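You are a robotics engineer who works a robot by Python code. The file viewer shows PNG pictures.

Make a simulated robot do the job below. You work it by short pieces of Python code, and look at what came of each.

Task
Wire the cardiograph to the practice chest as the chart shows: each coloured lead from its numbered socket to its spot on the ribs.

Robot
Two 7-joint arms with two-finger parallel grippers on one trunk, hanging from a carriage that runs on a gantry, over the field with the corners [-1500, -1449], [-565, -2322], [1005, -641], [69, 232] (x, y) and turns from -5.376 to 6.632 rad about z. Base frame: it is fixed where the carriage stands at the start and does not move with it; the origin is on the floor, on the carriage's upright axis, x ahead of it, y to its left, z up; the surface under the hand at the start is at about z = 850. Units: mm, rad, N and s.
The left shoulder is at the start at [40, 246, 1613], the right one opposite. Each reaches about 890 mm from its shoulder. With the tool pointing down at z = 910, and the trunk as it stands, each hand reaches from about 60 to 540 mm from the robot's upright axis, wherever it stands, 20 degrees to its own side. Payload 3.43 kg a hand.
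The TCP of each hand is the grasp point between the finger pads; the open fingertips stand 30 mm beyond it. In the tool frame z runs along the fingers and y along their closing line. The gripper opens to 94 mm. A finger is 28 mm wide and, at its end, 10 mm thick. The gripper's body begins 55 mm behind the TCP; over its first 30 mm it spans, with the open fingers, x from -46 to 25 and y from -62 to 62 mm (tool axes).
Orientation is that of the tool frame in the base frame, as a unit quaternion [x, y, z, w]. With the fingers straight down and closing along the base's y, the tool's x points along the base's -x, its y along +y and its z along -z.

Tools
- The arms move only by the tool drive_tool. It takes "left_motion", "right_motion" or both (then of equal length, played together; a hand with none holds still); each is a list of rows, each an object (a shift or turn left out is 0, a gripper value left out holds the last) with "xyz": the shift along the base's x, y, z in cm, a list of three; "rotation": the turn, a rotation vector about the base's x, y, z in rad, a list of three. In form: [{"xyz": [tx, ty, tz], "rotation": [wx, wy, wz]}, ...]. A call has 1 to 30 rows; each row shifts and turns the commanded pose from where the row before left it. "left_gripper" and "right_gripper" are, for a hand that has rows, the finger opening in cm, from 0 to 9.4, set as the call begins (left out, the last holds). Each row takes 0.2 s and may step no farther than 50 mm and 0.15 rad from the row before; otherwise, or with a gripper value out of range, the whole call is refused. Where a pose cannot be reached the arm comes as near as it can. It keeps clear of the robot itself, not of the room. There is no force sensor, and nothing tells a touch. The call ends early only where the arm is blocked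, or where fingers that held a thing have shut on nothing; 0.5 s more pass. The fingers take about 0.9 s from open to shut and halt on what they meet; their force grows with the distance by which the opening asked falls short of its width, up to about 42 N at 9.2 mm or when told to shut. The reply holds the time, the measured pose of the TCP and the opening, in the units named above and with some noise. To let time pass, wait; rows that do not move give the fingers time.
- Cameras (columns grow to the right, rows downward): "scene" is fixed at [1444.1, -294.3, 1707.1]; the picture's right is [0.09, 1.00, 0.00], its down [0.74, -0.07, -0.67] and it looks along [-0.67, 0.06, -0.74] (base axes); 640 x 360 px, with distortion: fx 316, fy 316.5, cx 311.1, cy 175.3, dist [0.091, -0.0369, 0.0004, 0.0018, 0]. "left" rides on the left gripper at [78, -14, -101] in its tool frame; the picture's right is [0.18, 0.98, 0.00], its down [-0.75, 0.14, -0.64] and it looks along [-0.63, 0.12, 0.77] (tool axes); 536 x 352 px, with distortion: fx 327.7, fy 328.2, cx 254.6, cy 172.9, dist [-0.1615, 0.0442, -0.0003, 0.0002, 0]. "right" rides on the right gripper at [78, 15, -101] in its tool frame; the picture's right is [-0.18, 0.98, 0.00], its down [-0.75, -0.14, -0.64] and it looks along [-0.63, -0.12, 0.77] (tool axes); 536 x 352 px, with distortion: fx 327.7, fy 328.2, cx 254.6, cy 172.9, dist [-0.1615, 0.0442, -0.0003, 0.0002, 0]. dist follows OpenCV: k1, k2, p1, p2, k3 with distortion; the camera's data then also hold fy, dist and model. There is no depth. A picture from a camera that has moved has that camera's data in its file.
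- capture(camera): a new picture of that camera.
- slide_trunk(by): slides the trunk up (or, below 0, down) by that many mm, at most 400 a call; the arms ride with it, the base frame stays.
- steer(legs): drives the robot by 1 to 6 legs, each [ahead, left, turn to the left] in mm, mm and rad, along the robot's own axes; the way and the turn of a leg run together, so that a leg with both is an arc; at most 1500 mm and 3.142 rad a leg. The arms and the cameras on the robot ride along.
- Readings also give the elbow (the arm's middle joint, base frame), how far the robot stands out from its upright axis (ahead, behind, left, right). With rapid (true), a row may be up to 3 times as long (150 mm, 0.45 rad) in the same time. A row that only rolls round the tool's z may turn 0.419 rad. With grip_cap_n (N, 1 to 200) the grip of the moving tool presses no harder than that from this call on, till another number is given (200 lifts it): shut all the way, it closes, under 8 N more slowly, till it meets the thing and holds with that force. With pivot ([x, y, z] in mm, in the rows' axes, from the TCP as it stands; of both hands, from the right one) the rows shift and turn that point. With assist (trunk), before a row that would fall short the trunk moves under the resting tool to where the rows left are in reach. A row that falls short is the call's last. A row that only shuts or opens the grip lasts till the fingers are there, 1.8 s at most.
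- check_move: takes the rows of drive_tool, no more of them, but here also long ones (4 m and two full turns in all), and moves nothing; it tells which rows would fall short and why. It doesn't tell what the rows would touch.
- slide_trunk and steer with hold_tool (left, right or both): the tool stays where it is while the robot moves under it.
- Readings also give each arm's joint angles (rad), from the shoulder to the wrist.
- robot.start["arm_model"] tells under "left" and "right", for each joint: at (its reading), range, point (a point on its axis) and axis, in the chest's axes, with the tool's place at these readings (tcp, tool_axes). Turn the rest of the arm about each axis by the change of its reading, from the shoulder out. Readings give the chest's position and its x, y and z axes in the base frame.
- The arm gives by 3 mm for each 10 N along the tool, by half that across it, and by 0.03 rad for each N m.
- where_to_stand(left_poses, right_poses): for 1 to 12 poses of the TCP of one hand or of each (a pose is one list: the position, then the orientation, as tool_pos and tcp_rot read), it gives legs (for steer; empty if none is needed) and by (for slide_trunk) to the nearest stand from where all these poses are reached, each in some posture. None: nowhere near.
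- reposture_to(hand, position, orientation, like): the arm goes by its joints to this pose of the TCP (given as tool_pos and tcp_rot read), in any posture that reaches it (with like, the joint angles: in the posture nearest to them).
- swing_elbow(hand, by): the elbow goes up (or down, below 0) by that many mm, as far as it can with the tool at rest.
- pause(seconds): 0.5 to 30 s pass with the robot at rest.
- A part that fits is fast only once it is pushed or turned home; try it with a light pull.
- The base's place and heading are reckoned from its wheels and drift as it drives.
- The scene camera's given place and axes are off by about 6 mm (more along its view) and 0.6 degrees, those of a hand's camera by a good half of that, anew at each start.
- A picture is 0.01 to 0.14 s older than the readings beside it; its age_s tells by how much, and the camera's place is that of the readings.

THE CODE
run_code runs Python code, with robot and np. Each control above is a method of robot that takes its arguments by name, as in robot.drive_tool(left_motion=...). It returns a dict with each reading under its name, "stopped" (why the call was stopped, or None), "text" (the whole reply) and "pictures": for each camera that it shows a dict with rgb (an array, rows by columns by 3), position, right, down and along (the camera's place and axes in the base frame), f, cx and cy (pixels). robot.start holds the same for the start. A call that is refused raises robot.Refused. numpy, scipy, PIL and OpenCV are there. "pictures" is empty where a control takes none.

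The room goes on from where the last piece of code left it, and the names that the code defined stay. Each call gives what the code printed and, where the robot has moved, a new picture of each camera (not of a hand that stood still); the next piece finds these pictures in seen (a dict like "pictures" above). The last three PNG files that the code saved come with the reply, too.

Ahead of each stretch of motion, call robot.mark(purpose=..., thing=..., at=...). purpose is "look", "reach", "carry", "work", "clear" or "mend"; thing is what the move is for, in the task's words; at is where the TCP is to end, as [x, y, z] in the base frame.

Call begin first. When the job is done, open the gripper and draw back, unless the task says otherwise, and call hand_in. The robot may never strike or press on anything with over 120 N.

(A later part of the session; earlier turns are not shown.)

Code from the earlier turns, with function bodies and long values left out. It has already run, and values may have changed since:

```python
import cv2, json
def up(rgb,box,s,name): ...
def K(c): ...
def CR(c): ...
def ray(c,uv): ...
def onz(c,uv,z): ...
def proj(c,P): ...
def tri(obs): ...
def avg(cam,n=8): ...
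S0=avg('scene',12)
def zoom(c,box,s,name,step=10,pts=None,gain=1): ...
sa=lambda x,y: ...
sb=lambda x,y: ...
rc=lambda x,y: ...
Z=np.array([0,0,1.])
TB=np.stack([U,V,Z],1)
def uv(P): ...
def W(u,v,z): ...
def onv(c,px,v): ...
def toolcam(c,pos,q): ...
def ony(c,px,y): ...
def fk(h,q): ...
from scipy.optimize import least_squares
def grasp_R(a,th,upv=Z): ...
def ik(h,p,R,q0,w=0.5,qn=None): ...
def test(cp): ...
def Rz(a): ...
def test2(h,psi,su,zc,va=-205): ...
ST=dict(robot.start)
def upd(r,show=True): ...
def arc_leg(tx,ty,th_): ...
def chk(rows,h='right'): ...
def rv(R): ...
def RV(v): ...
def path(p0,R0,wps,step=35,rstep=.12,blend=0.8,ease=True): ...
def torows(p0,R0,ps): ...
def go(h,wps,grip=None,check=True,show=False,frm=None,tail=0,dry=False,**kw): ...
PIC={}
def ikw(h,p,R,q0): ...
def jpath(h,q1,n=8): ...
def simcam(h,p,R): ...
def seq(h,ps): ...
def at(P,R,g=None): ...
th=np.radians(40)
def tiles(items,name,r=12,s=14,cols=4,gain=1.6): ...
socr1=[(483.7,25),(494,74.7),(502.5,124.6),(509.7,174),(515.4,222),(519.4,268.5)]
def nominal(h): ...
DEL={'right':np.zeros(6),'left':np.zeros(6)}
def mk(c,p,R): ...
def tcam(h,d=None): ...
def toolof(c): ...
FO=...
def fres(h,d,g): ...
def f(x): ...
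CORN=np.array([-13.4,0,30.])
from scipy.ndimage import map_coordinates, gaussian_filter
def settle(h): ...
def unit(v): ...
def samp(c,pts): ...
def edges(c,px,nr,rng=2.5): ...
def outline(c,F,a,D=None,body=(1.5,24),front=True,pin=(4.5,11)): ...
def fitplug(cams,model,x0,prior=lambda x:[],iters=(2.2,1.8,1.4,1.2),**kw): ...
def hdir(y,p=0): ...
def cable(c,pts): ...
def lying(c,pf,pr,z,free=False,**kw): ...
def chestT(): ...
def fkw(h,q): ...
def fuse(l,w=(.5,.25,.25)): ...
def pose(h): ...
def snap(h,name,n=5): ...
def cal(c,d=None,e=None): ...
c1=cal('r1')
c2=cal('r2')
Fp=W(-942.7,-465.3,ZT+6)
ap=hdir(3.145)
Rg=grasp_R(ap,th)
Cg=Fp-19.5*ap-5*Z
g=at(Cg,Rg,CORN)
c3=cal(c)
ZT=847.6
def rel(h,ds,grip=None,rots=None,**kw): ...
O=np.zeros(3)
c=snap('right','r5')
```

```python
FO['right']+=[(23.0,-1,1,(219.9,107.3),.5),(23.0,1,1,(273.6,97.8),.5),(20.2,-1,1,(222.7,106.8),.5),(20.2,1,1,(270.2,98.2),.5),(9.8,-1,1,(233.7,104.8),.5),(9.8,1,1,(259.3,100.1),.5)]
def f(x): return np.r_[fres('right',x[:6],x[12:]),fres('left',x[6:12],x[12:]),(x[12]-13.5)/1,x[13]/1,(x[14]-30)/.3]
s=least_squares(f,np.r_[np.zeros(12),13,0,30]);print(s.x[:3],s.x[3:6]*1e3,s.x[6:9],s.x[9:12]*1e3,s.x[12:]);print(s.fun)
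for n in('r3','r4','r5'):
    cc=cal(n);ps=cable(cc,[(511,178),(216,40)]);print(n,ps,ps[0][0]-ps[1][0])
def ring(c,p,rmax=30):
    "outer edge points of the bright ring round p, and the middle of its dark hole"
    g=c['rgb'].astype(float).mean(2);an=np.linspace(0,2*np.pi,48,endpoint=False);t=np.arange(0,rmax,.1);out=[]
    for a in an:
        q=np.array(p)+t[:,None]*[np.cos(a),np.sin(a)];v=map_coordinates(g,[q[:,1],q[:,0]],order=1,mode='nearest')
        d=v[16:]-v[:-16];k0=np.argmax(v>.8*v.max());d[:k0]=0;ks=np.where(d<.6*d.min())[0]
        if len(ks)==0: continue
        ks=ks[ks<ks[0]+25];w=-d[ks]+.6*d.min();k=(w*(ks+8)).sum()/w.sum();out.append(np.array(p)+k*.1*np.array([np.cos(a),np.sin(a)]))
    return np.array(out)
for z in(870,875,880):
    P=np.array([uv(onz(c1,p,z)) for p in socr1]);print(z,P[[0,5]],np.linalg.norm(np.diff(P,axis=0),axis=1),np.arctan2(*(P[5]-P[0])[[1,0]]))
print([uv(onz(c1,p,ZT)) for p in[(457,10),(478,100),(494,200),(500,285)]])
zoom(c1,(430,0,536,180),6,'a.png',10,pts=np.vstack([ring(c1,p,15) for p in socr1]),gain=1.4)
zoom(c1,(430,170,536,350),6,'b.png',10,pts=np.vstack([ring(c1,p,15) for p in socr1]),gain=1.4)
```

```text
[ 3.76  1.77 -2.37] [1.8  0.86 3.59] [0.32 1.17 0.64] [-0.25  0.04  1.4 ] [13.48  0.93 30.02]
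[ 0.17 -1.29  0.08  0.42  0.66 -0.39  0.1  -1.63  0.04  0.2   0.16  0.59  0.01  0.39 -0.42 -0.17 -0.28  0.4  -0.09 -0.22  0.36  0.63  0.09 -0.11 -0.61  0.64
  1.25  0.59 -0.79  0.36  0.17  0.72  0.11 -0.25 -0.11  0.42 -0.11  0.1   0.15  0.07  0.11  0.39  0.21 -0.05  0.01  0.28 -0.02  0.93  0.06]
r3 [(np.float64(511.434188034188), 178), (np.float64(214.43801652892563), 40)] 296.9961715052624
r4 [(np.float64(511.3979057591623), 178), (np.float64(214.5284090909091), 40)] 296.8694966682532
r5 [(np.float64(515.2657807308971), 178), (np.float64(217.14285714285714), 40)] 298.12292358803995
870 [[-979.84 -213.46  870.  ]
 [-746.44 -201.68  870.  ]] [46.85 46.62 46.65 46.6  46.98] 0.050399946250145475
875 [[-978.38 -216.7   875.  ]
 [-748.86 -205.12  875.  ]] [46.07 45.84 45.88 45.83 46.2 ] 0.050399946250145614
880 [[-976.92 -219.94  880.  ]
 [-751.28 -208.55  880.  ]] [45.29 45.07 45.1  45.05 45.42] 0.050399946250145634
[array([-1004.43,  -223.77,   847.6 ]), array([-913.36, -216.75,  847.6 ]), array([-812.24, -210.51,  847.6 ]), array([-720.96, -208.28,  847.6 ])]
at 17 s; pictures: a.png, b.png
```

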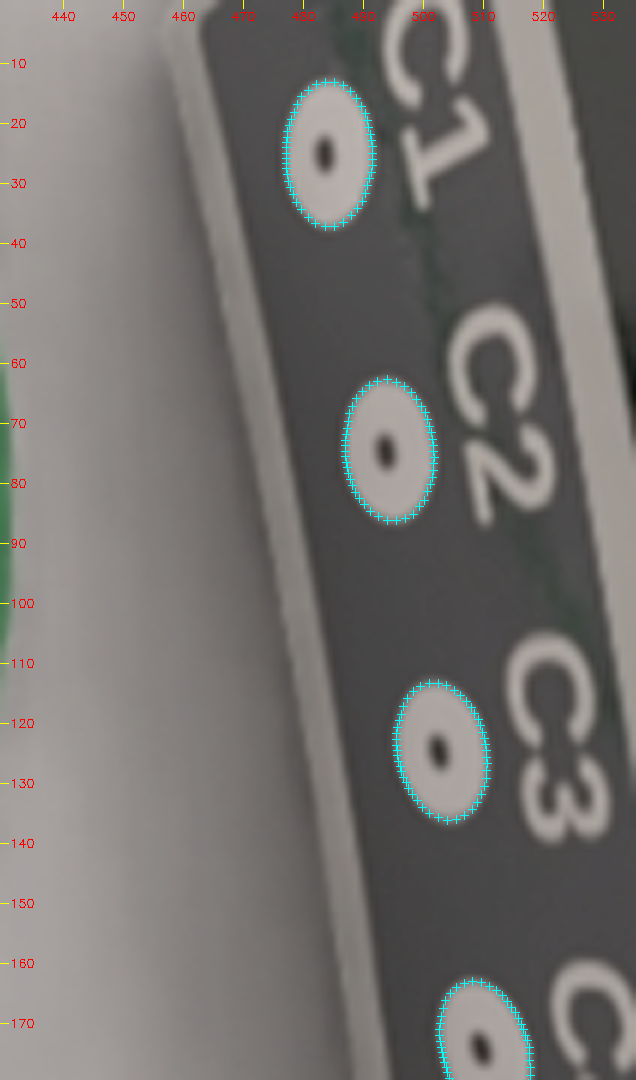

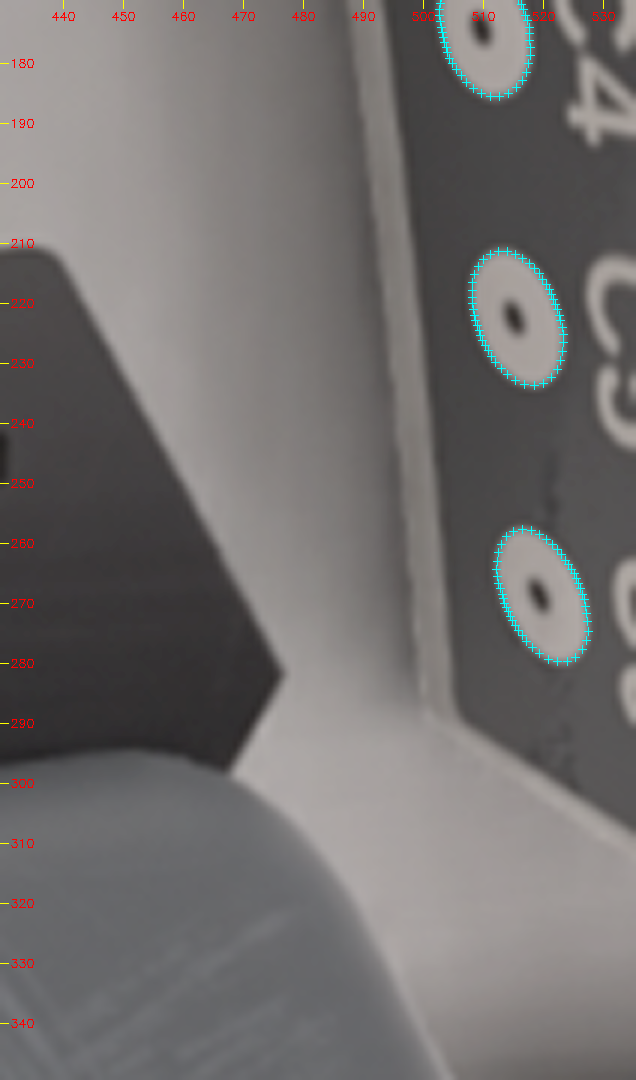

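```python
DEL['right']=s.x[:6].copy();DEL['left']=s.x[6:12].copy();c1=cal('r1')
ZT=849.3
SOC=np.array([onz(c1,p,880) for p in socr1]);NI=hdir(np.pi/2+.0504);print(uv(SOC))
A0=np.array([np.sin(th),0,np.cos(th)]);UP0=np.array([np.cos(th),0,-np.sin(th)]);Y0=np.array([0,1.,0])
def outline2(c,F,a,h):
    p,n=outline(c,F,a,body=(1.5,8));k=np.ones(len(p),bool)
    # the finger on the camera's side hides one flank
    hid=1 if h=='right' else -1
    cen=proj(c,F)[0];side=lambda q:(q[:,0].mean()-cen[0])*hid>0
    for sl in(slice(0,10),slice(10,20),slice(32,35),slice(35,38)):
        if side(p[sl]): k[sl]=False
    return p[k],n[k]
def inhand(c,hgt=4.9,x0=(19.5,0,0),pitch=0.):
    h=c['hand'];t=dict(tcam(h),rgb=c['rgb'])
    m=lambda x:(CORN+x[0]*A0+x[1]*Y0+hgt*UP0,unit(A0+x[2]*Y0+pitch*UP0))
    best=None
    for d in np.arange(-4,4.1,.5):
      for dy in(-.7,0,.7):
        p,n=outline2(t,*m([x0[0]+d,dy,0]),h);g=np.linalg.norm(samp(t,p+n)-samp(t,p-n),axis=1);sc=np.minimum(g,60).sum()+2*np.minimum(g[-7:],60).sum()
        if best is None or sc>best[0]: best=(sc,[x0[0]+d,dy,0])
    x=np.array(best[1])
    for rng in(2,1.6,1.3):
        p,n=outline2(t,*m(x),h);q,g=edges(t,p,n,rng);w=np.clip(g/40,0,1)
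        s=least_squares(lambda x:np.r_[((outline2(t,*m(x),h)[0]-q)*n).sum(1)*w/.25,x[2]/.02],x,loss='soft_l1');x=s.x
    F,a=m(x);print('in hand',x,'rms',round(float(np.sqrt(np.mean(s.fun**2))*.25),2),'tip px',proj(t,F+14*a)[0])
    return F,a
Ft,at_=inhand(PIC['r5']);TIP=Ft+14*at_
Ri=grasp_R(NI,th)
p,R=pose('right')
e=at(SOC[5]-30*NI,Ri,TIP)
robot.mark(purpose='carry',thing='purple lead to socket C6',at=[float(x) for x in at(SOC[5],Ri,Ft)[0]])
go('right',[(p+28*Z,R,20),e],rstep=.13)
c=snap('right','r6');zoom(c,(0,0,536,352),3,'a.png',20,pts=proj(cal(c),SOC));inhand(c)
```

```text
[[-976.99 -219.09  880.  ]
 [-931.59 -216.72  880.  ]
 [-886.41 -214.71  880.  ]
 [-841.21 -212.37  880.  ]
 [-796.06 -209.92  880.  ]
 [-750.53 -207.83  880.  ]]
in hand [19.28  0.03 -0.  ] rms 0.16 tip px [247.77  85.06]
right 15 rows; uvz [-746.39 -285.13  901.1 ] err [ 0.24  0.24 -3.55] rot err mrad [-0.4   5.61  4.5 ] w 9.8 q [-0.18, -0.115, -0.328, 0.918, 1.127, -1.679, -0.815] elbow [-777. -231. 1278.] chest z 1613.5
in hand [19.27 -0.25 -0.03] rms 0.28 tip px [246.56  85.31]
at 21 s; pictures: scene, right, a.png
```

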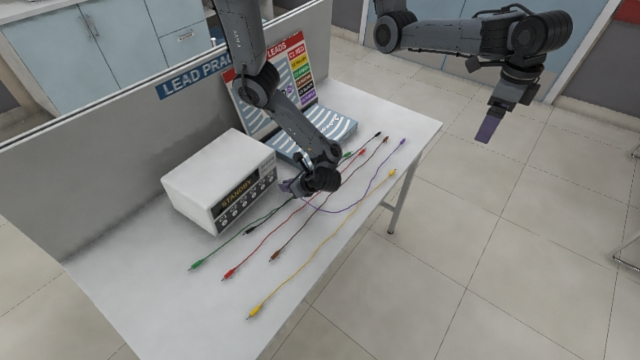

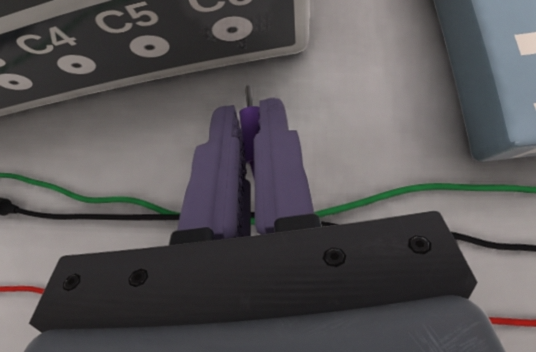

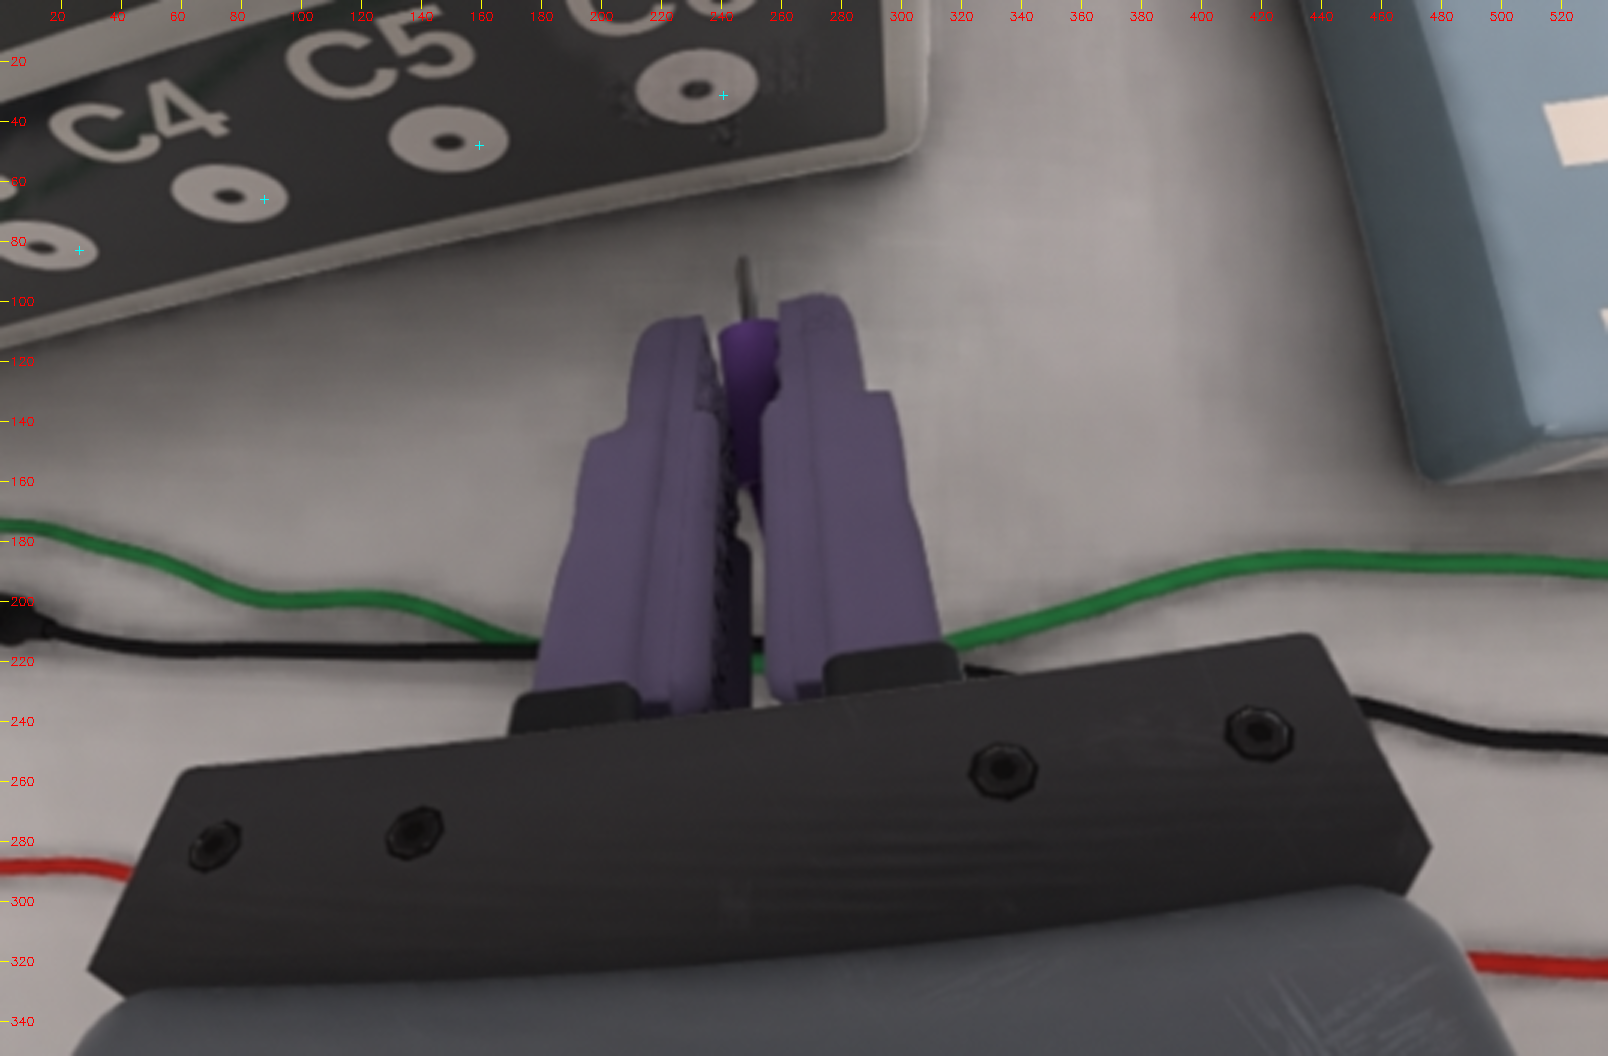

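```python
def hole(c,p,r=9):
    x0,y0=int(round(p[0])),int(round(p[1]));S=6
    gx,gy=np.meshgrid(x0+np.arange(-r*S,r*S+1)/S,y0+np.arange(-r*S,r*S+1)/S)
    g=map_coordinates(c['rgb'].astype(float).mean(2),[gy,gx],order=3,mode='nearest')
    d=np.hypot(gx-p[0],gy-p[1]);k=np.unravel_index(np.where(d<2.5,g,999).argmin(),g.shape);hi=np.percentile(g,85)
    T=hi-.36*(hi-g[k]);n,lab=cv2.connectedComponents((g<T).astype(np.uint8));m=lab==lab[k]
    if m[0].any() or m[-1].any() or m[:,0].any() or m[:,-1].any(): return None
    return np.array([gx[m].mean(),gy[m].mean()])
OBS=[]
for i,p in enumerate(socr1): OBS.append(('r1',i,hole(PIC['r1'],p,6)))
for i,p in zip((2,3,4,5),[(13,82),(76,65),(149,47),(231.5,29.5)]): OBS.append(('r6',i,hole(PIC['r6'],p)))
print(OBS)
POBS=[]
def addplug(n,key,pf,pr):
    c=cal(n);x,e=lying(c,pf,pr,855,True,body=(1.5,18));F=W(x[0],x[1],855);POBS.append((n,key,proj(c,F)[0]));return x
for n,ps in (('r1',[((223.2,105.3),(226.8,131.8)),((282.1,74.8),(285.9,101.3))]),('r2',[((258.8,88.7),(264.2,129.2)),((352.6,43.6),(361.3,81.8))]),('r3',[((248.3,109.7),(254.2,159)),((362.2,55),(372.4,102.2))])):
    for k,p in zip('pb',ps): addplug(n,k,*p)
BA={}
def socs(y): return np.array([W(y[0],y[1],y[2])+hdir(y[3])*y[4]*(i-2.5) for i in range(6)])
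def bundle(verbose=True):
    names=sorted({o[0] for o in OBS+POBS});keys=sorted({o[1] for o in POBS})
    def un(x):
        d=x[:6];g=x[6:9];y=x[9:14];zp=x[14];P={k:W(x[15+2*i],x[16+2*i],zp) for i,k in enumerate(keys)};o=15+2*len(keys)
        return d,g,y,zp,P,{n:x[o+6*i:o+6*i+6] for i,n in enumerate(names)}
    def f(x):
        d,g,y,zp,P,E=un(x);C={n:cal(n,d,E[n]) for n in names};S=socs(y)
        r=[(proj(C[n],S[i])[0]-p)/.25 for n,i,p in OBS]+[(proj(C[n],P[k])[0]-p)/.3 for n,k,p in POBS]
        r+=[fres('right',d,g),[(g[0]-13.5)/.7,g[1]/1,(g[2]-30)/.5]]+[np.r_[e[:3]/.45,e[3:]/.0015] for e in E.values()]
        return np.concatenate(r)
    P0=[uv(onz(cal(next(o for o in POBS if o[1]==k)[0]),next(o for o in POBS if o[1]==k)[2],855))[:2] for k in keys]
    x0=np.r_[DEL['right'],13.5,.9,30,BA.get('y',[-865,-213,878,.05,45.2]),855,np.ravel(P0),np.zeros(6*len(names))]
    s=least_squares(f,x0,x_scale='jac',loss='soft_l1',f_scale=2);d,g,y,zp,P,E=un(s.x);sd=np.sqrt(np.diag(np.linalg.inv(s.jac.T@s.jac)))
    print('cam',d[:3],d[3:]*1e3,'g',g,'soc',y,round(y[3],4),'zp',round(zp,2),'sd',sd[9:15],'cost',round(s.cost,1),len(s.fun)-len(x0))
    if verbose:
        print(s.fun[:2*len(OBS+POBS)]*.25)
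        for n in names: print(n,uv(E[n][:3]),1e3*uv(E[n][3:]))
    BA.update(d=d,g=g,y=y,zp=zp,P=P,E=E)
bundle()
tiles([(PIC[n],p) for n,i,p in OBS[2:]],'a.png',r=22,s=8)
```

```text
[('r1', 0, array([483.63,  25.31])), ('r1', 1, array([493.81,  74.86])), ('r1', 2, array([502.67, 124.86])), ('r1', 3, array([509.71, 174.35])), ('r1', 4, array([515.2 , 222.54])), ('r1', 5, array([519.36, 268.81])), ('r6', 2, array([13.36, 82.17])), ('r6', 3, array([76.11, 65.01])), ('r6', 4, array([149.14,  46.94])), ('r6', 5, array([231.66,  29.47]))]
cam [ 3.85  0.87 -2.49] [2.79 6.7  3.99] g [13.5   0.93 30.05] soc [-864.02 -217.38  888.77    0.05   44.2 ] 0.049 zp 855.74 sd [0.64 0.88 1.31 0.   0.18 1.7 ] cost 7.4 48
[ 0.07 -0.05  0.04  0.02 -0.07  0.01 -0.    0.03 -0.    0.02 -0.02 -0.03  0.03  0.03  0.    0.04 -0.03  0.03  0.   -0.08  0.04  0.03  0.03 -0.   -0.   -0.03
 -0.06  0.06 -0.02  0.    0.03 -0.05]
r1 [0.13 0.22 0.  ] [ 0.51  0.1  -0.53]
r2 [ 0.07 -0.29 -0.13] [-0.3  -0.16  0.12]
r3 [-0.18  0.1   0.16] [0.13 0.14 0.04]
r6 [-0.01 -0.03 -0.03] [-0.01 -0.43  0.49]
at 21 s; pictures: a.png
```

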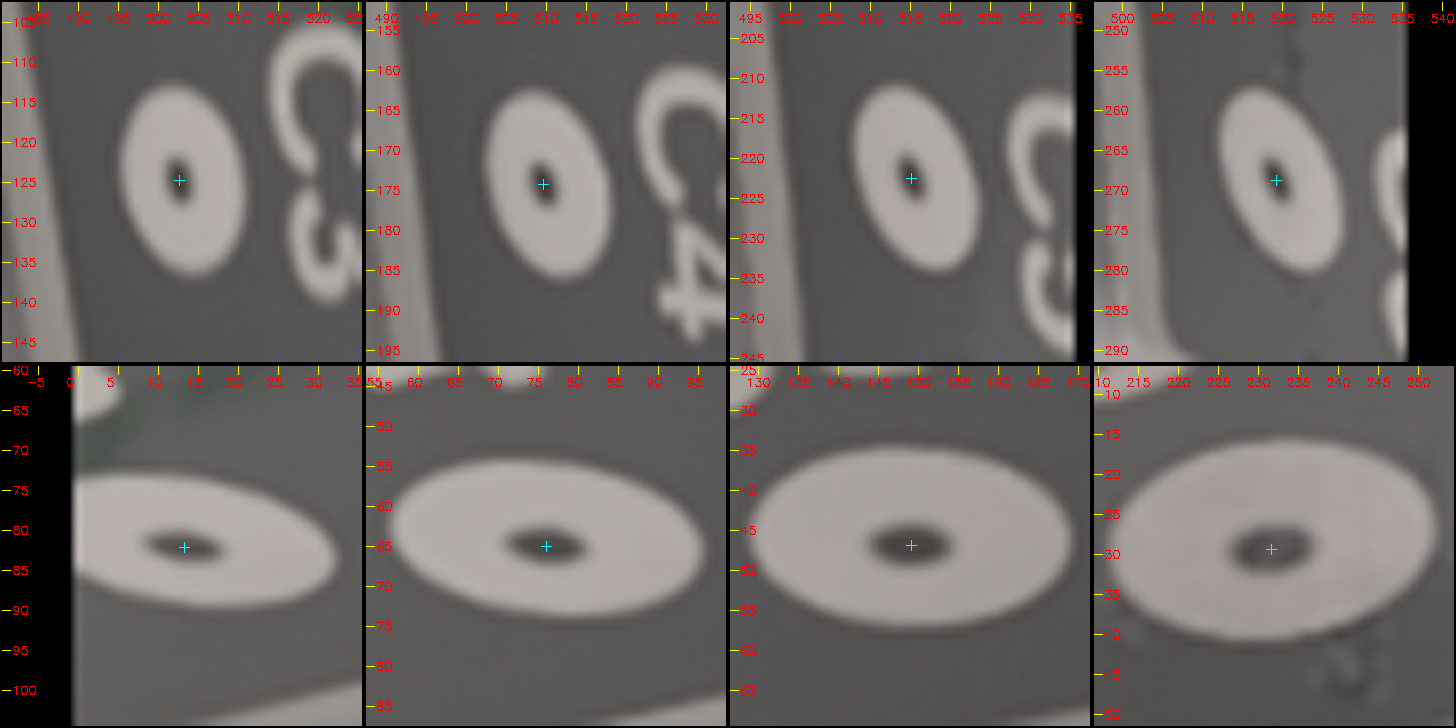

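```python
import inspect
def bundle(verbose=True):
    names=sorted({o[0] for o in OBS+POBS});keys=sorted({o[1] for o in POBS})
    def un(x):
        d=x[:6];g=x[6:9];y=x[9:14];zp=x[14];P={k:W(x[15+2*i],x[16+2*i],zp) for i,k in enumerate(keys)};o=15+2*len(keys)
        return d,g,y,zp,P,{n:x[o+6*i:o+6*i+6] for i,n in enumerate(names)}
    def f(x):
        d,g,y,zp,P,E=un(x);C={n:cal(n,d,E[n]) for n in names};S=socs(y)
        r=[(proj(C[n],S[i])[0]-p)/.15 for n,i,p in OBS]+[(proj(C[n],P[k])[0]-p)/.25 for n,k,p in POBS]
        r+=[fres('right',d,g),[(g[0]-13.5)/.7,g[1]/1,(g[2]-30)/.5,(zp-856.2)/.4,(y[4]-44)/.12]]+[np.r_[e[:3]/.45,e[3:]/.0015] for e in E.values()]
        return np.concatenate(r)
    P0=[uv(onz(cal(next(o for o in POBS if o[1]==k)[0]),next(o for o in POBS if o[1]==k)[2],855))[:2] for k in keys]
    x0=np.r_[DEL['right'],13.5,.9,30,BA['y'],856,np.ravel(P0),np.zeros(6*len(names))]
    s=least_squares(f,x0,x_scale='jac',loss='soft_l1',f_scale=2);d,g,y,zp,P,E=un(s.x)
    print('cam',d[:3],d[3:]*1e3,'g',g,'soc',y,round(y[3],4),'zp',round(zp,2),'cost',round(s.cost,1),len(s.fun)-len(x0))
    if verbose:
        for n in names: print(n,uv(E[n][:3]),1e3*uv(E[n][3:]))
    BA.update(d=d,g=g,y=y,zp=zp,P=P,E=E);DEL['right']=d.copy()
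    global SOC,NI
    SOC=socs(y);NI=hdir(np.pi/2+y[3])
bundle();ZT=850.2
def corr(n):
    c=PIC[n];e=BA['E'].get(n,np.zeros(6));return c['tp']+e[:3],RV(e[3:])@c['tR']
Ft,at_=inhand(PIC['r6'],5.7);TIP=Ft+14*at_
def aligned(R,a_t,n):
    a=R@a_t;return RV(np.cross(a,n))@R
Ri=aligned(grasp_R(NI,th),at_,NI)
e=at(SOC[5]-5*NI,Ri,TIP)
robot.mark(purpose='carry',thing='purple lead to socket C6',at=[float(x) for x in at(SOC[5],Ri,Ft)[0]])
go('right',[e],frm=corr('r6'),step=10)
c=snap('right','r7');zoom(c,(140,30,320,150),7,'a.png',10,pts=proj(cal(c),SOC),gain=1.5);inhand(c,5.7)
```

```text
cam [ 3.8   0.95 -2.77] [3.07 6.19 4.15] g [13.46  0.94 29.89] soc [-863.73 -217.96  889.55    0.05   44.07] 0.0486 zp 856.18 cost 8.3 50
r1 [ 0.28  0.28 -0.1 ] [ 0.35  0.02 -0.79]
r2 [ 0.06 -0.26 -0.14] [-0.31 -0.17  0.08]
r3 [-0.17  0.12  0.21] [0.16 0.16 0.03]
r6 [-0.15 -0.12  0.06] [ 0.06 -0.54  0.72]
in hand [18.83 -0.1  -0.03] rms 0.28 tip px [246.55  85.27]
right 4 rows; uvz [-754.36 -264.58  913.37] err [-2.47  0.2  -0.03] rot err mrad [0.29 1.24 3.34] w 9.8 q [-0.257, -0.063, -0.379, 1.038, 1.192, -1.749, -0.84] elbow [-792. -205. 1278.] chest z 1613.5
in hand [19.69 -0.01 -0.02] rms 0.34 tip px [246.58  83.71]
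at 22 s; pictures: scene, right, a.png
```

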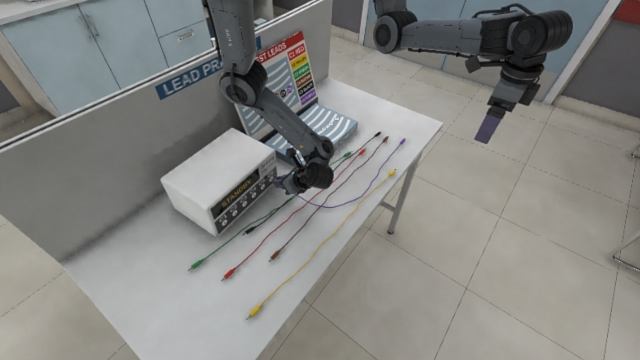

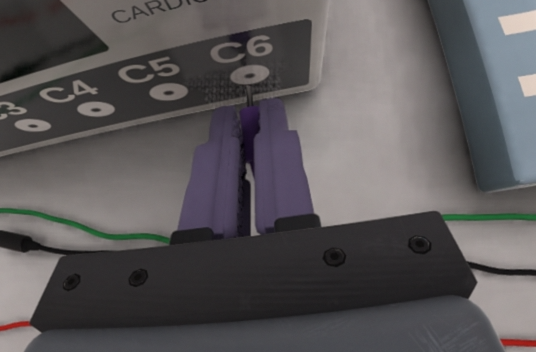

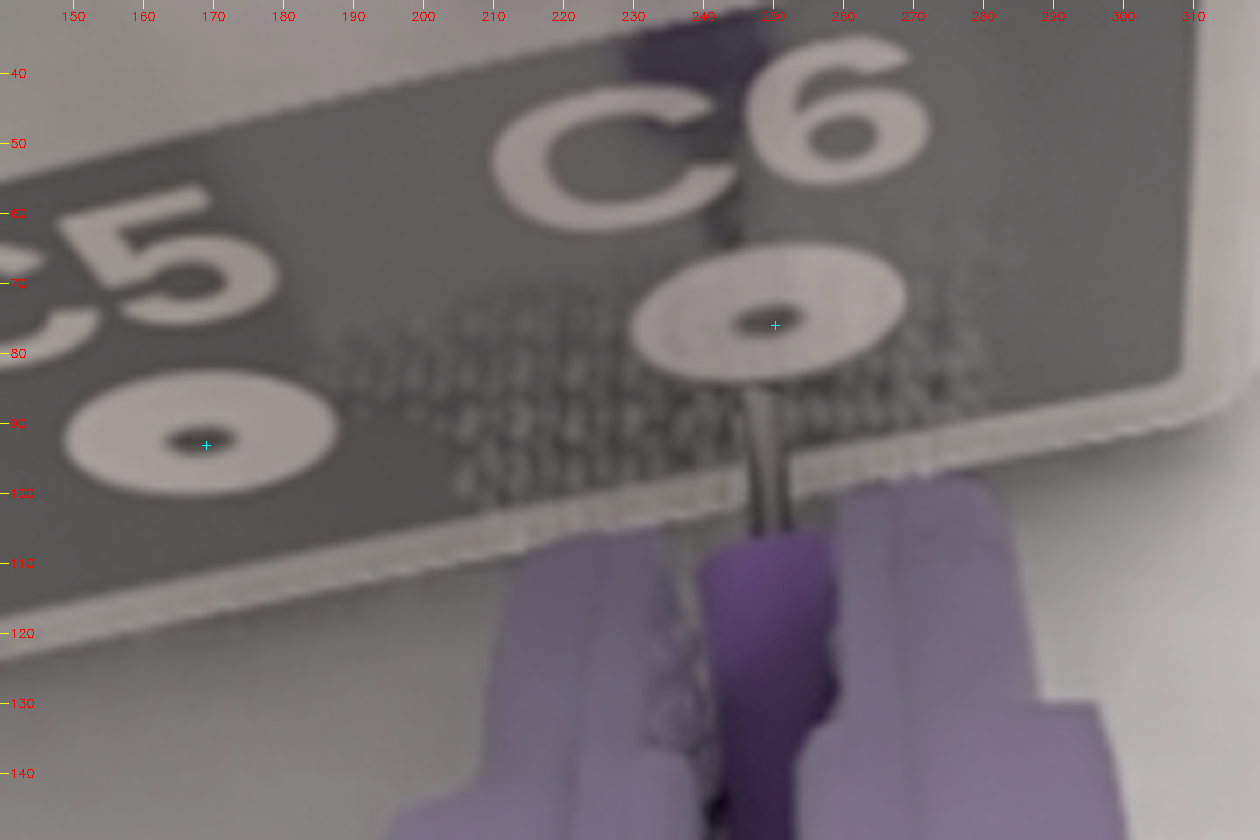

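```python
def seeholes(n,S,skip=()):
    c=cal(n);o=[]
    for i,p in enumerate(proj(c,S)):
        if i in skip or not(10<p[0]<526 and 10<p[1]<200): continue
        q=hole(c,p)
        if q is not None and np.linalg.norm(q-p)<4: o.append((n,i,q))
    return o
def locate(n,S,obs):
    def f(e): return np.r_[np.concatenate([(proj(cal(n,None,e),S[i])[0]-p)/.15 for _,i,p in obs]),e[:3]/.45,e[3:]/.0015]
    s=least_squares(f,np.zeros(6),x_scale='jac',loss='soft_l1',f_scale=2);BA['E'][n]=s.x
    print('holes',[o[1] for o in obs],'corr',uv(s.x[:3]),'cost',round(s.cost,1));return corr(n)
def offs(pr,S,n,upv=Z):
    p,R=pr;d=p+R@TIP-S;sd=np.cross(n,upv);a=R@at_
    print('tip: side %.2f along %.2f up %.2f; axis side %.3f up %.3f'%(d@sd,d@n,d@upv,a@sd,a@upv));return d
OBS+=seeholes('r7',SOC);bundle();Ft,at_=inhand(PIC['r6'],5.7);TIP=Ft+14*at_
d=offs(corr('r7'),SOC[5],NI)
rel('right',[-d-2.5*NI])
c=snap('right','r8');d=offs(locate('r8',SOC,seeholes('r8',SOC)),SOC[5],NI)
zoom(c,(200,50,290,130),10,'a.png',10,pts=proj(cal(c,None,BA['E']['r8']),SOC),gain=1.5)
```

```text
cam [ 3.83  0.96 -2.79] [3.18 6.38 2.98] g [13.48  0.95 29.91] soc [-864.12 -217.69  889.27    0.05   44.1 ] 0.0498 zp 856.18 cost 10.0 58
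r1 [ 0.24  0.33 -0.19] [ 0.22  0.07 -0.53]
r2 [ 0.05 -0.25 -0.14] [-0.31 -0.17  0.07]
r3 [-0.19  0.11  0.2 ] [0.16 0.16 0.04]
r6 [-0.4   0.14 -0.06] [ 0.   -0.7   0.52]
r7 [ 0.33 -0.34  0.22] [ 0.04 -0.07  0.17]
in hand [18.87 -0.1  -0.03] rms 0.28 tip px [246.55  85.27]
tip: side -2.04 along -5.42 up 0.48; axis side -0.003 up 0.000
right asked [ 1.89  3.01 -0.48] moved [ 2.48  2.63 -1.2 ] turn [ 1.03 -0.59 -0.51] uvz [-751.89 -261.95  912.17] w 9.8
holes [2, 3, 4, 5] corr [ 0.02 -0.03  0.17] cost 0.4
tip: side 0.31 along -2.57 up -0.71; axis side -0.003 up 0.001
at 23 s; pictures: scene, right, a.png
```

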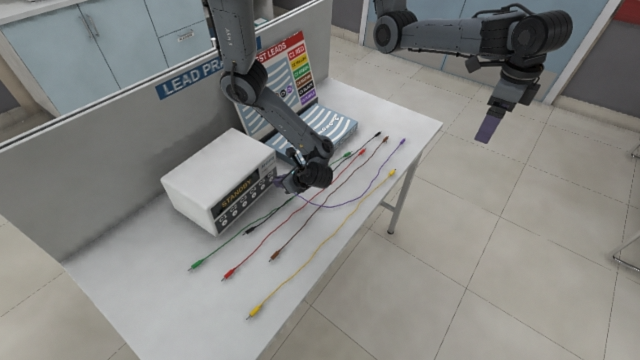

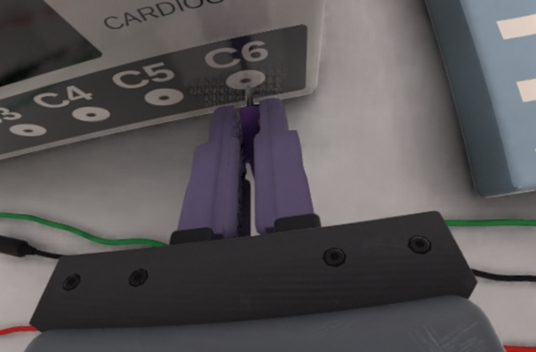

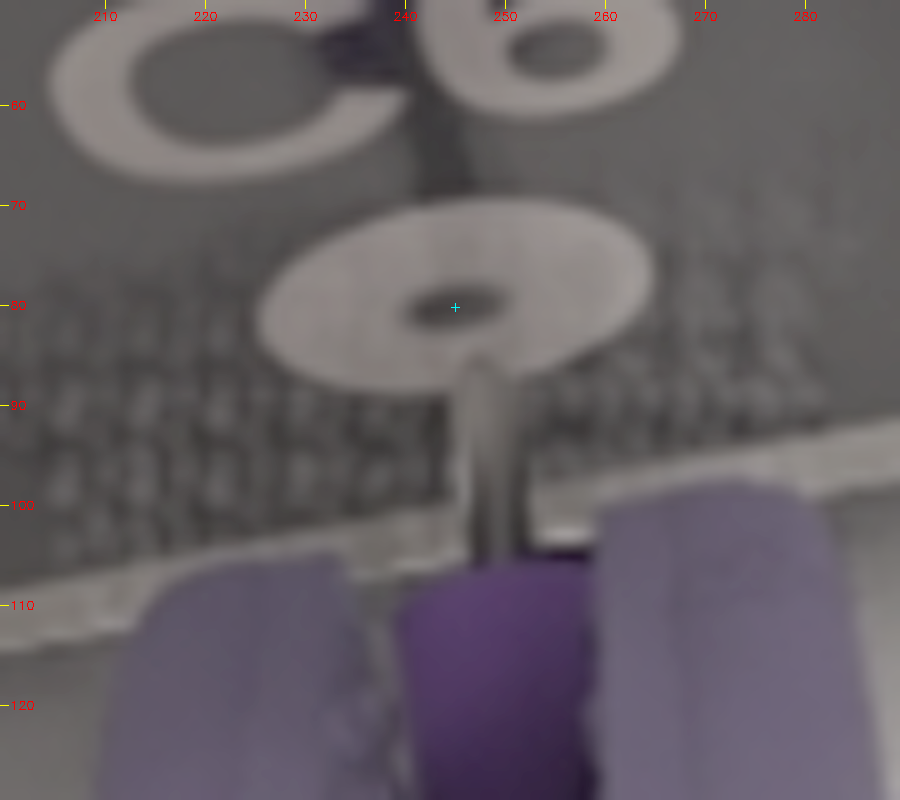

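```python
Ft,at_=inhand(PIC['r5'],5.7);TIP=Ft+14*at_
d=offs(corr('r8'),SOC[5],NI);lat=d-NI*(d@NI)
robot.mark(purpose='work',thing='purple lead into socket C6',at=[float(x) for x in at(SOC[5],Ri,Ft)[0]])
rel('right',[-lat+1.5*NI,3*NI,3*NI])
c=snap('right','r9');d=offs(locate('r9',SOC,seeholes('r9',SOC,[5])),SOC[5],NI)
zoom(c,(200,50,290,130),10,'a.png',10,pts=proj(cal(c,None,BA['E']['r9']),SOC),gain=1.5)
```

```text
in hand [18.87  0.18 -0.  ] rms 0.17 tip px [247.76  85.04]
tip: side 0.94 along -2.57 up -0.71; axis side 0.022 up 0.001
right asked [-1.31  7.44  0.71] moved [-1.35  6.85  1.6 ] turn [-2.11  1.23 -1.22] uvz [-753.24 -255.1   913.77] w 9.8
holes [2, 3, 4] corr [ 0.28 -0.51 -0.23] cost 1.3
tip: side 0.16 along 3.80 up 0.37; axis side 0.023 up -0.001
at 23 s; pictures: scene, right, a.png
```

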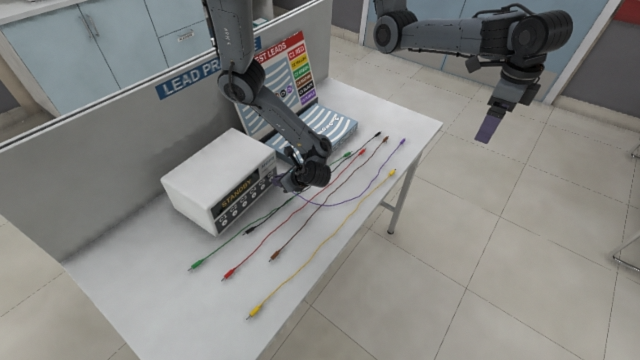

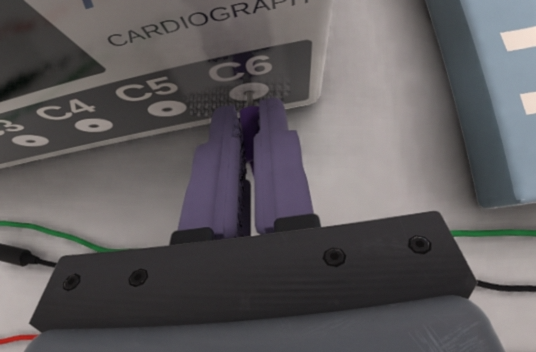

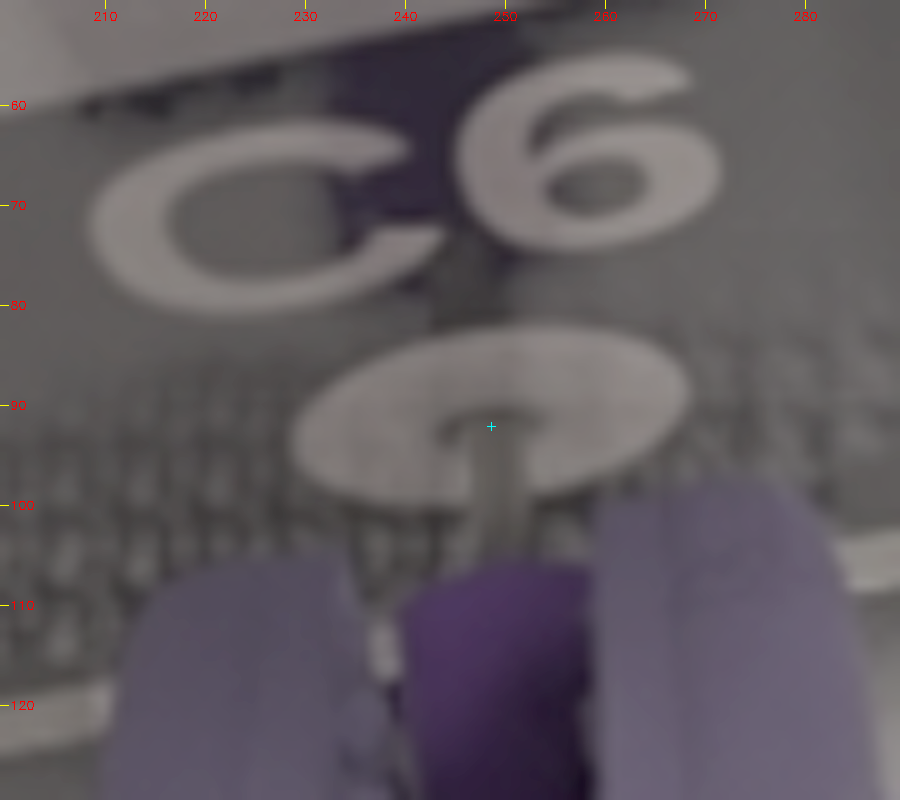

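```python
SD=np.cross(NI,Z)
rel('right',[4*NI+.9*SD-.3*Z,4*NI,3*NI-.2*Z,2*NI-.4*Z],rots=[.02*Z,O,O,O])
c=snap('right','r10');d=offs(locate('r10',SOC,seeholes('r10',SOC,[5])),SOC[5],NI)
zoom(c,(200,60,290,140),10,'a.png',10,pts=proj(cal(c,None,BA['E']['r10']),SOC),gain=1.5)
```

```text
right asked [ 0.25 13.03 -0.9 ] moved [0.84 7.46 0.76] turn [-7.54 -0.07 17.57] uvz [-752.4  -247.64  914.53] w 9.8
holes [4] corr [ 0.06 -1.75 -0.44] cost 6.3
tip: side 0.26 along 9.79 up 0.56; axis side 0.006 up -0.009
at 24 s; pictures: scene, right, a.png
```

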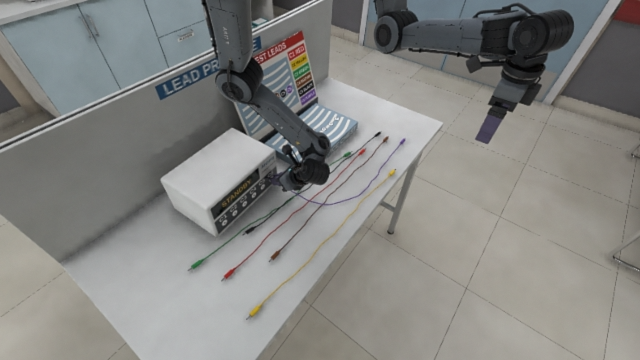

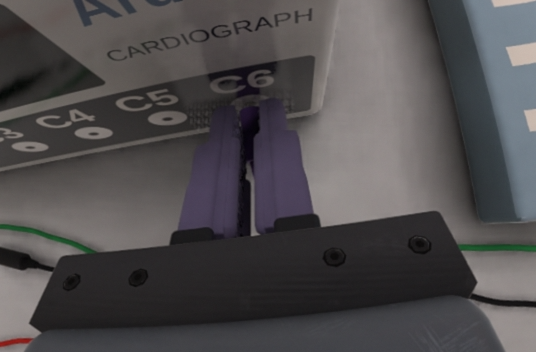

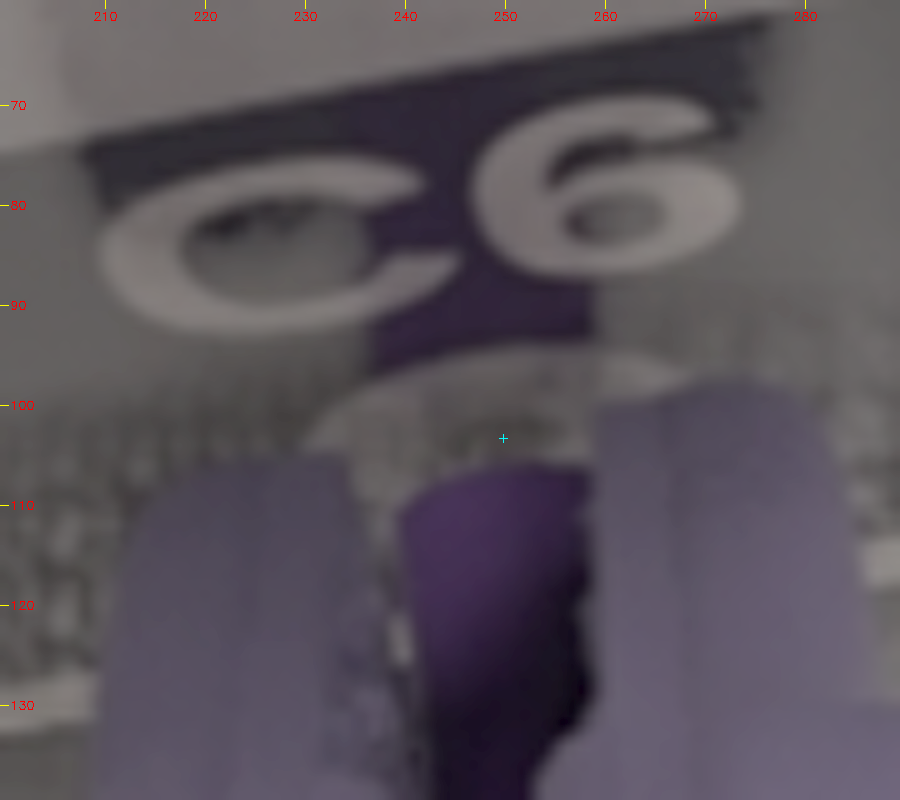

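```python
def ortho(c,u0,u1,v0,v1,z,s=4):
    us=np.arange(u0,u1,1/s);vs=np.arange(v1,v0,-1/s);g=np.stack(np.meshgrid(us,vs),-1).reshape(-1,2)
    P=np.c_[g,np.full(len(g),z)]@TB.T;px=proj(c,P).reshape(len(vs),len(us),2).astype(np.float32)
    return cv2.remap(c['rgb'],px[...,0],px[...,1],cv2.INTER_CUBIC)
for n in('r7','r8','r9','r10'):
    cc=cal(n);o=[]
    for u_,v0 in((-630,-290),(-610,-290),(-880,-268)):
        vs=np.arange(v0-14,v0+14,.1);v=samp(cc,proj(cc,[W(u_,v,851.7) for v in vs]));g=v[:,1]-v[:,0];w=np.clip(g-(g.max()+g.min())/2,0,None);o.append((w*vs).sum()/w.sum())
    hs=[hole(cc,p+[0,-2.5 if n=='r10' else 0]) for p in proj(cc,SOC[2:5])]
    print(n,np.array(o),[uv(onz(cc,p,889.3))[:2] for p in hs if p is not None])
S1=avg('scene',8)
zoom(S0,(150,115,300,245),7,'a.png');zoom(S1,(150,115,300,245),7,'b.png');zoom(PIC['r10'],(0,0,536,352),2.5,'c.png',20,gain=1.5)
def shift(A,B,box):
    x0,y0,x1,y1=box;a=A['rgb'][y0:y1,x0:x1].astype(np.float32).mean(2);b=B['rgb'][y0:y1,x0:x1].astype(np.float32).mean(2)
    M=np.eye(2,3,dtype=np.float32);cc,M=cv2.findTransformECC(a,b,M,cv2.MOTION_TRANSLATION,(3,100,1e-6),None,1);return M[:,2],round(cc,3)
print(shift(S0,S1,(205,195,245,240)),shift(S0,S1,(155,165,185,215)))
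```

```text
r7 [-297.32 -299.58 -277.49] [array([-886.23, -218.56]), array([-842.26, -216.33]), array([-798.23, -214.16])]
r8 [-297.8  -299.96 -277.67] [array([-886.03, -218.82]), array([-841.95, -216.63]), array([-797.96, -214.44])]
r9 [-297.23 -299.57 -277.23] [array([-886.67, -218.  ]), array([-842.52, -215.86]), array([-798.4 , -213.76])]
r10 [-296.24 -298.58 -276.08] [array([-886.92, -216.69]), array([-842.62, -214.57]), array([-798.27, -212.41])]
(array([0.  , 0.02], dtype=float32), 0.994) (array([0.03, 0.21], dtype=float32), 0.991)
at 24 s; pictures: a.png, b.png, c.png
```

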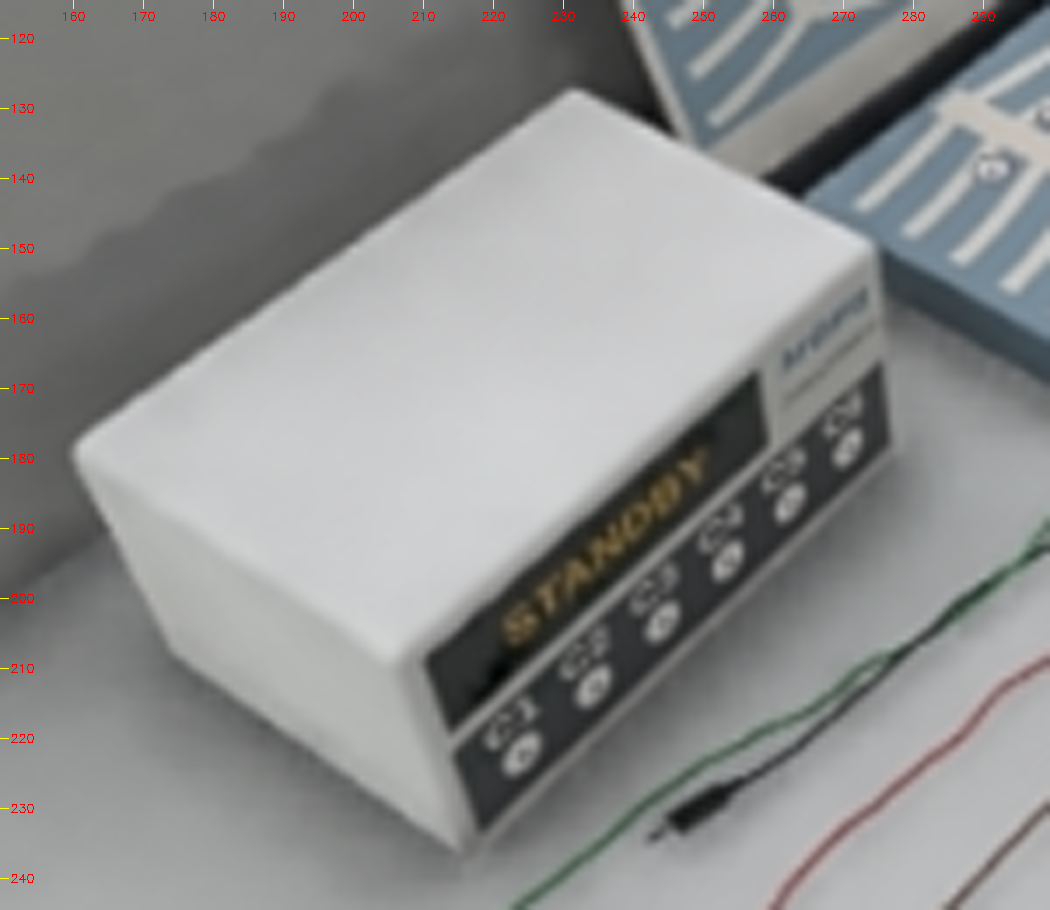

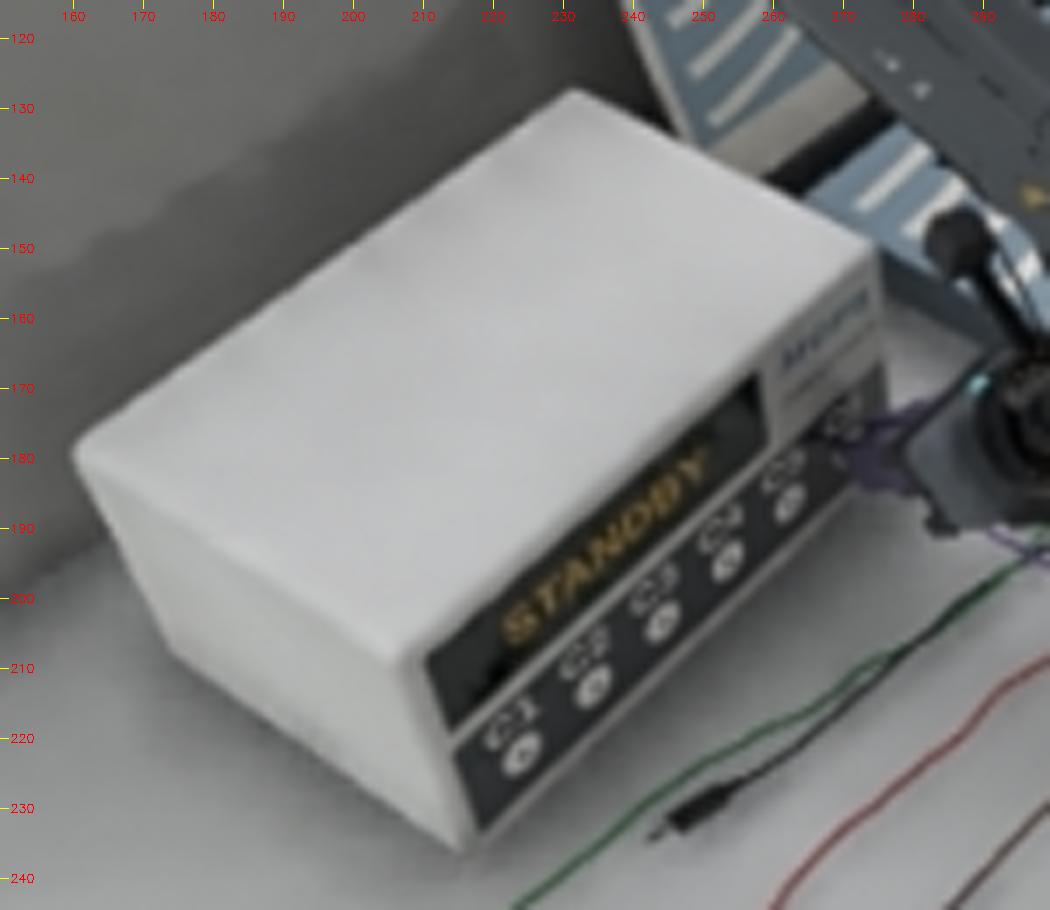

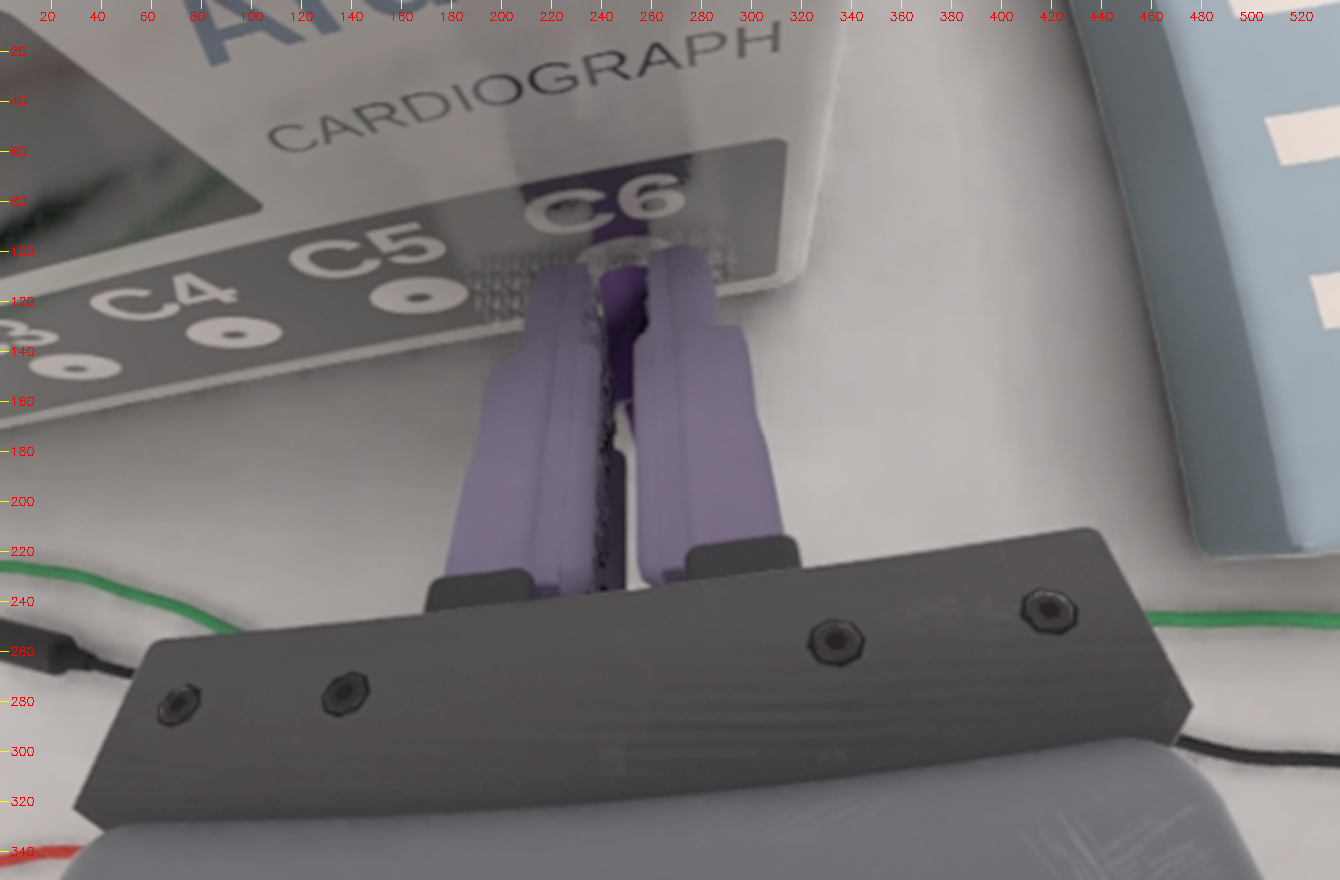

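```python
def seeholes(n,S,skip=()):
    c=cal(n);ps=proj(c,S);idx=[i for i,p in enumerate(ps) if i not in skip and 10<p[0]<526 and 10<p[1]<200];o=[]
    g=c['rgb'].astype(float).mean(2);dog=gaussian_filter(g,(3,5))-gaussian_filter(g,(1,2))
    for i in idx:
        p=ps[i];x0,y0=int(round(p[0])),int(round(p[1]));w=dog[y0-5:y0+6,x0-5:x0+6];k=np.unravel_index(w.argmax(),w.shape)
        q=hole(c,(x0+k[1]-5,y0+k[0]-5))
        if q is None: q=hole(c,p)
        if q is not None and np.linalg.norm(q-p)<6: o.append((n,i,q))
    return o
CNT=[20]
def look(i,skip=None,name='a.png',box=(200,55,300,140)):
    CNT[0]+=1;n='r%d'%CNT[0];c=snap('right',n);ob=seeholes(n,SOC,range(i,6) if skip is None else skip)
    d=offs(locate(n,SOC,ob) if ob else corr(n),SOC[i],NI)
    if name: zoom(c,box,9,name,10,pts=proj(cal(c,None,BA['E'].get(n)),SOC),gain=1.6)
    return d,n
rel('right',[1.5*NI-.5*Z,1.5*NI-.5*Z])
d,n=look(5)
```

```text
right asked [-0.15  3.   -1.  ] moved [-0.05  3.58 -1.43] turn [ 2.31 -0.48  0.24] uvz [-752.45 -244.07  913.1 ] w 10.1
holes [2, 3, 4] corr [-0.38 -1.13 -0.28] cost 3.4
tip: side -0.03 along 14.07 up -0.59; axis side 0.005 up -0.006
at 25 s; pictures: scene, right, a.png
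```

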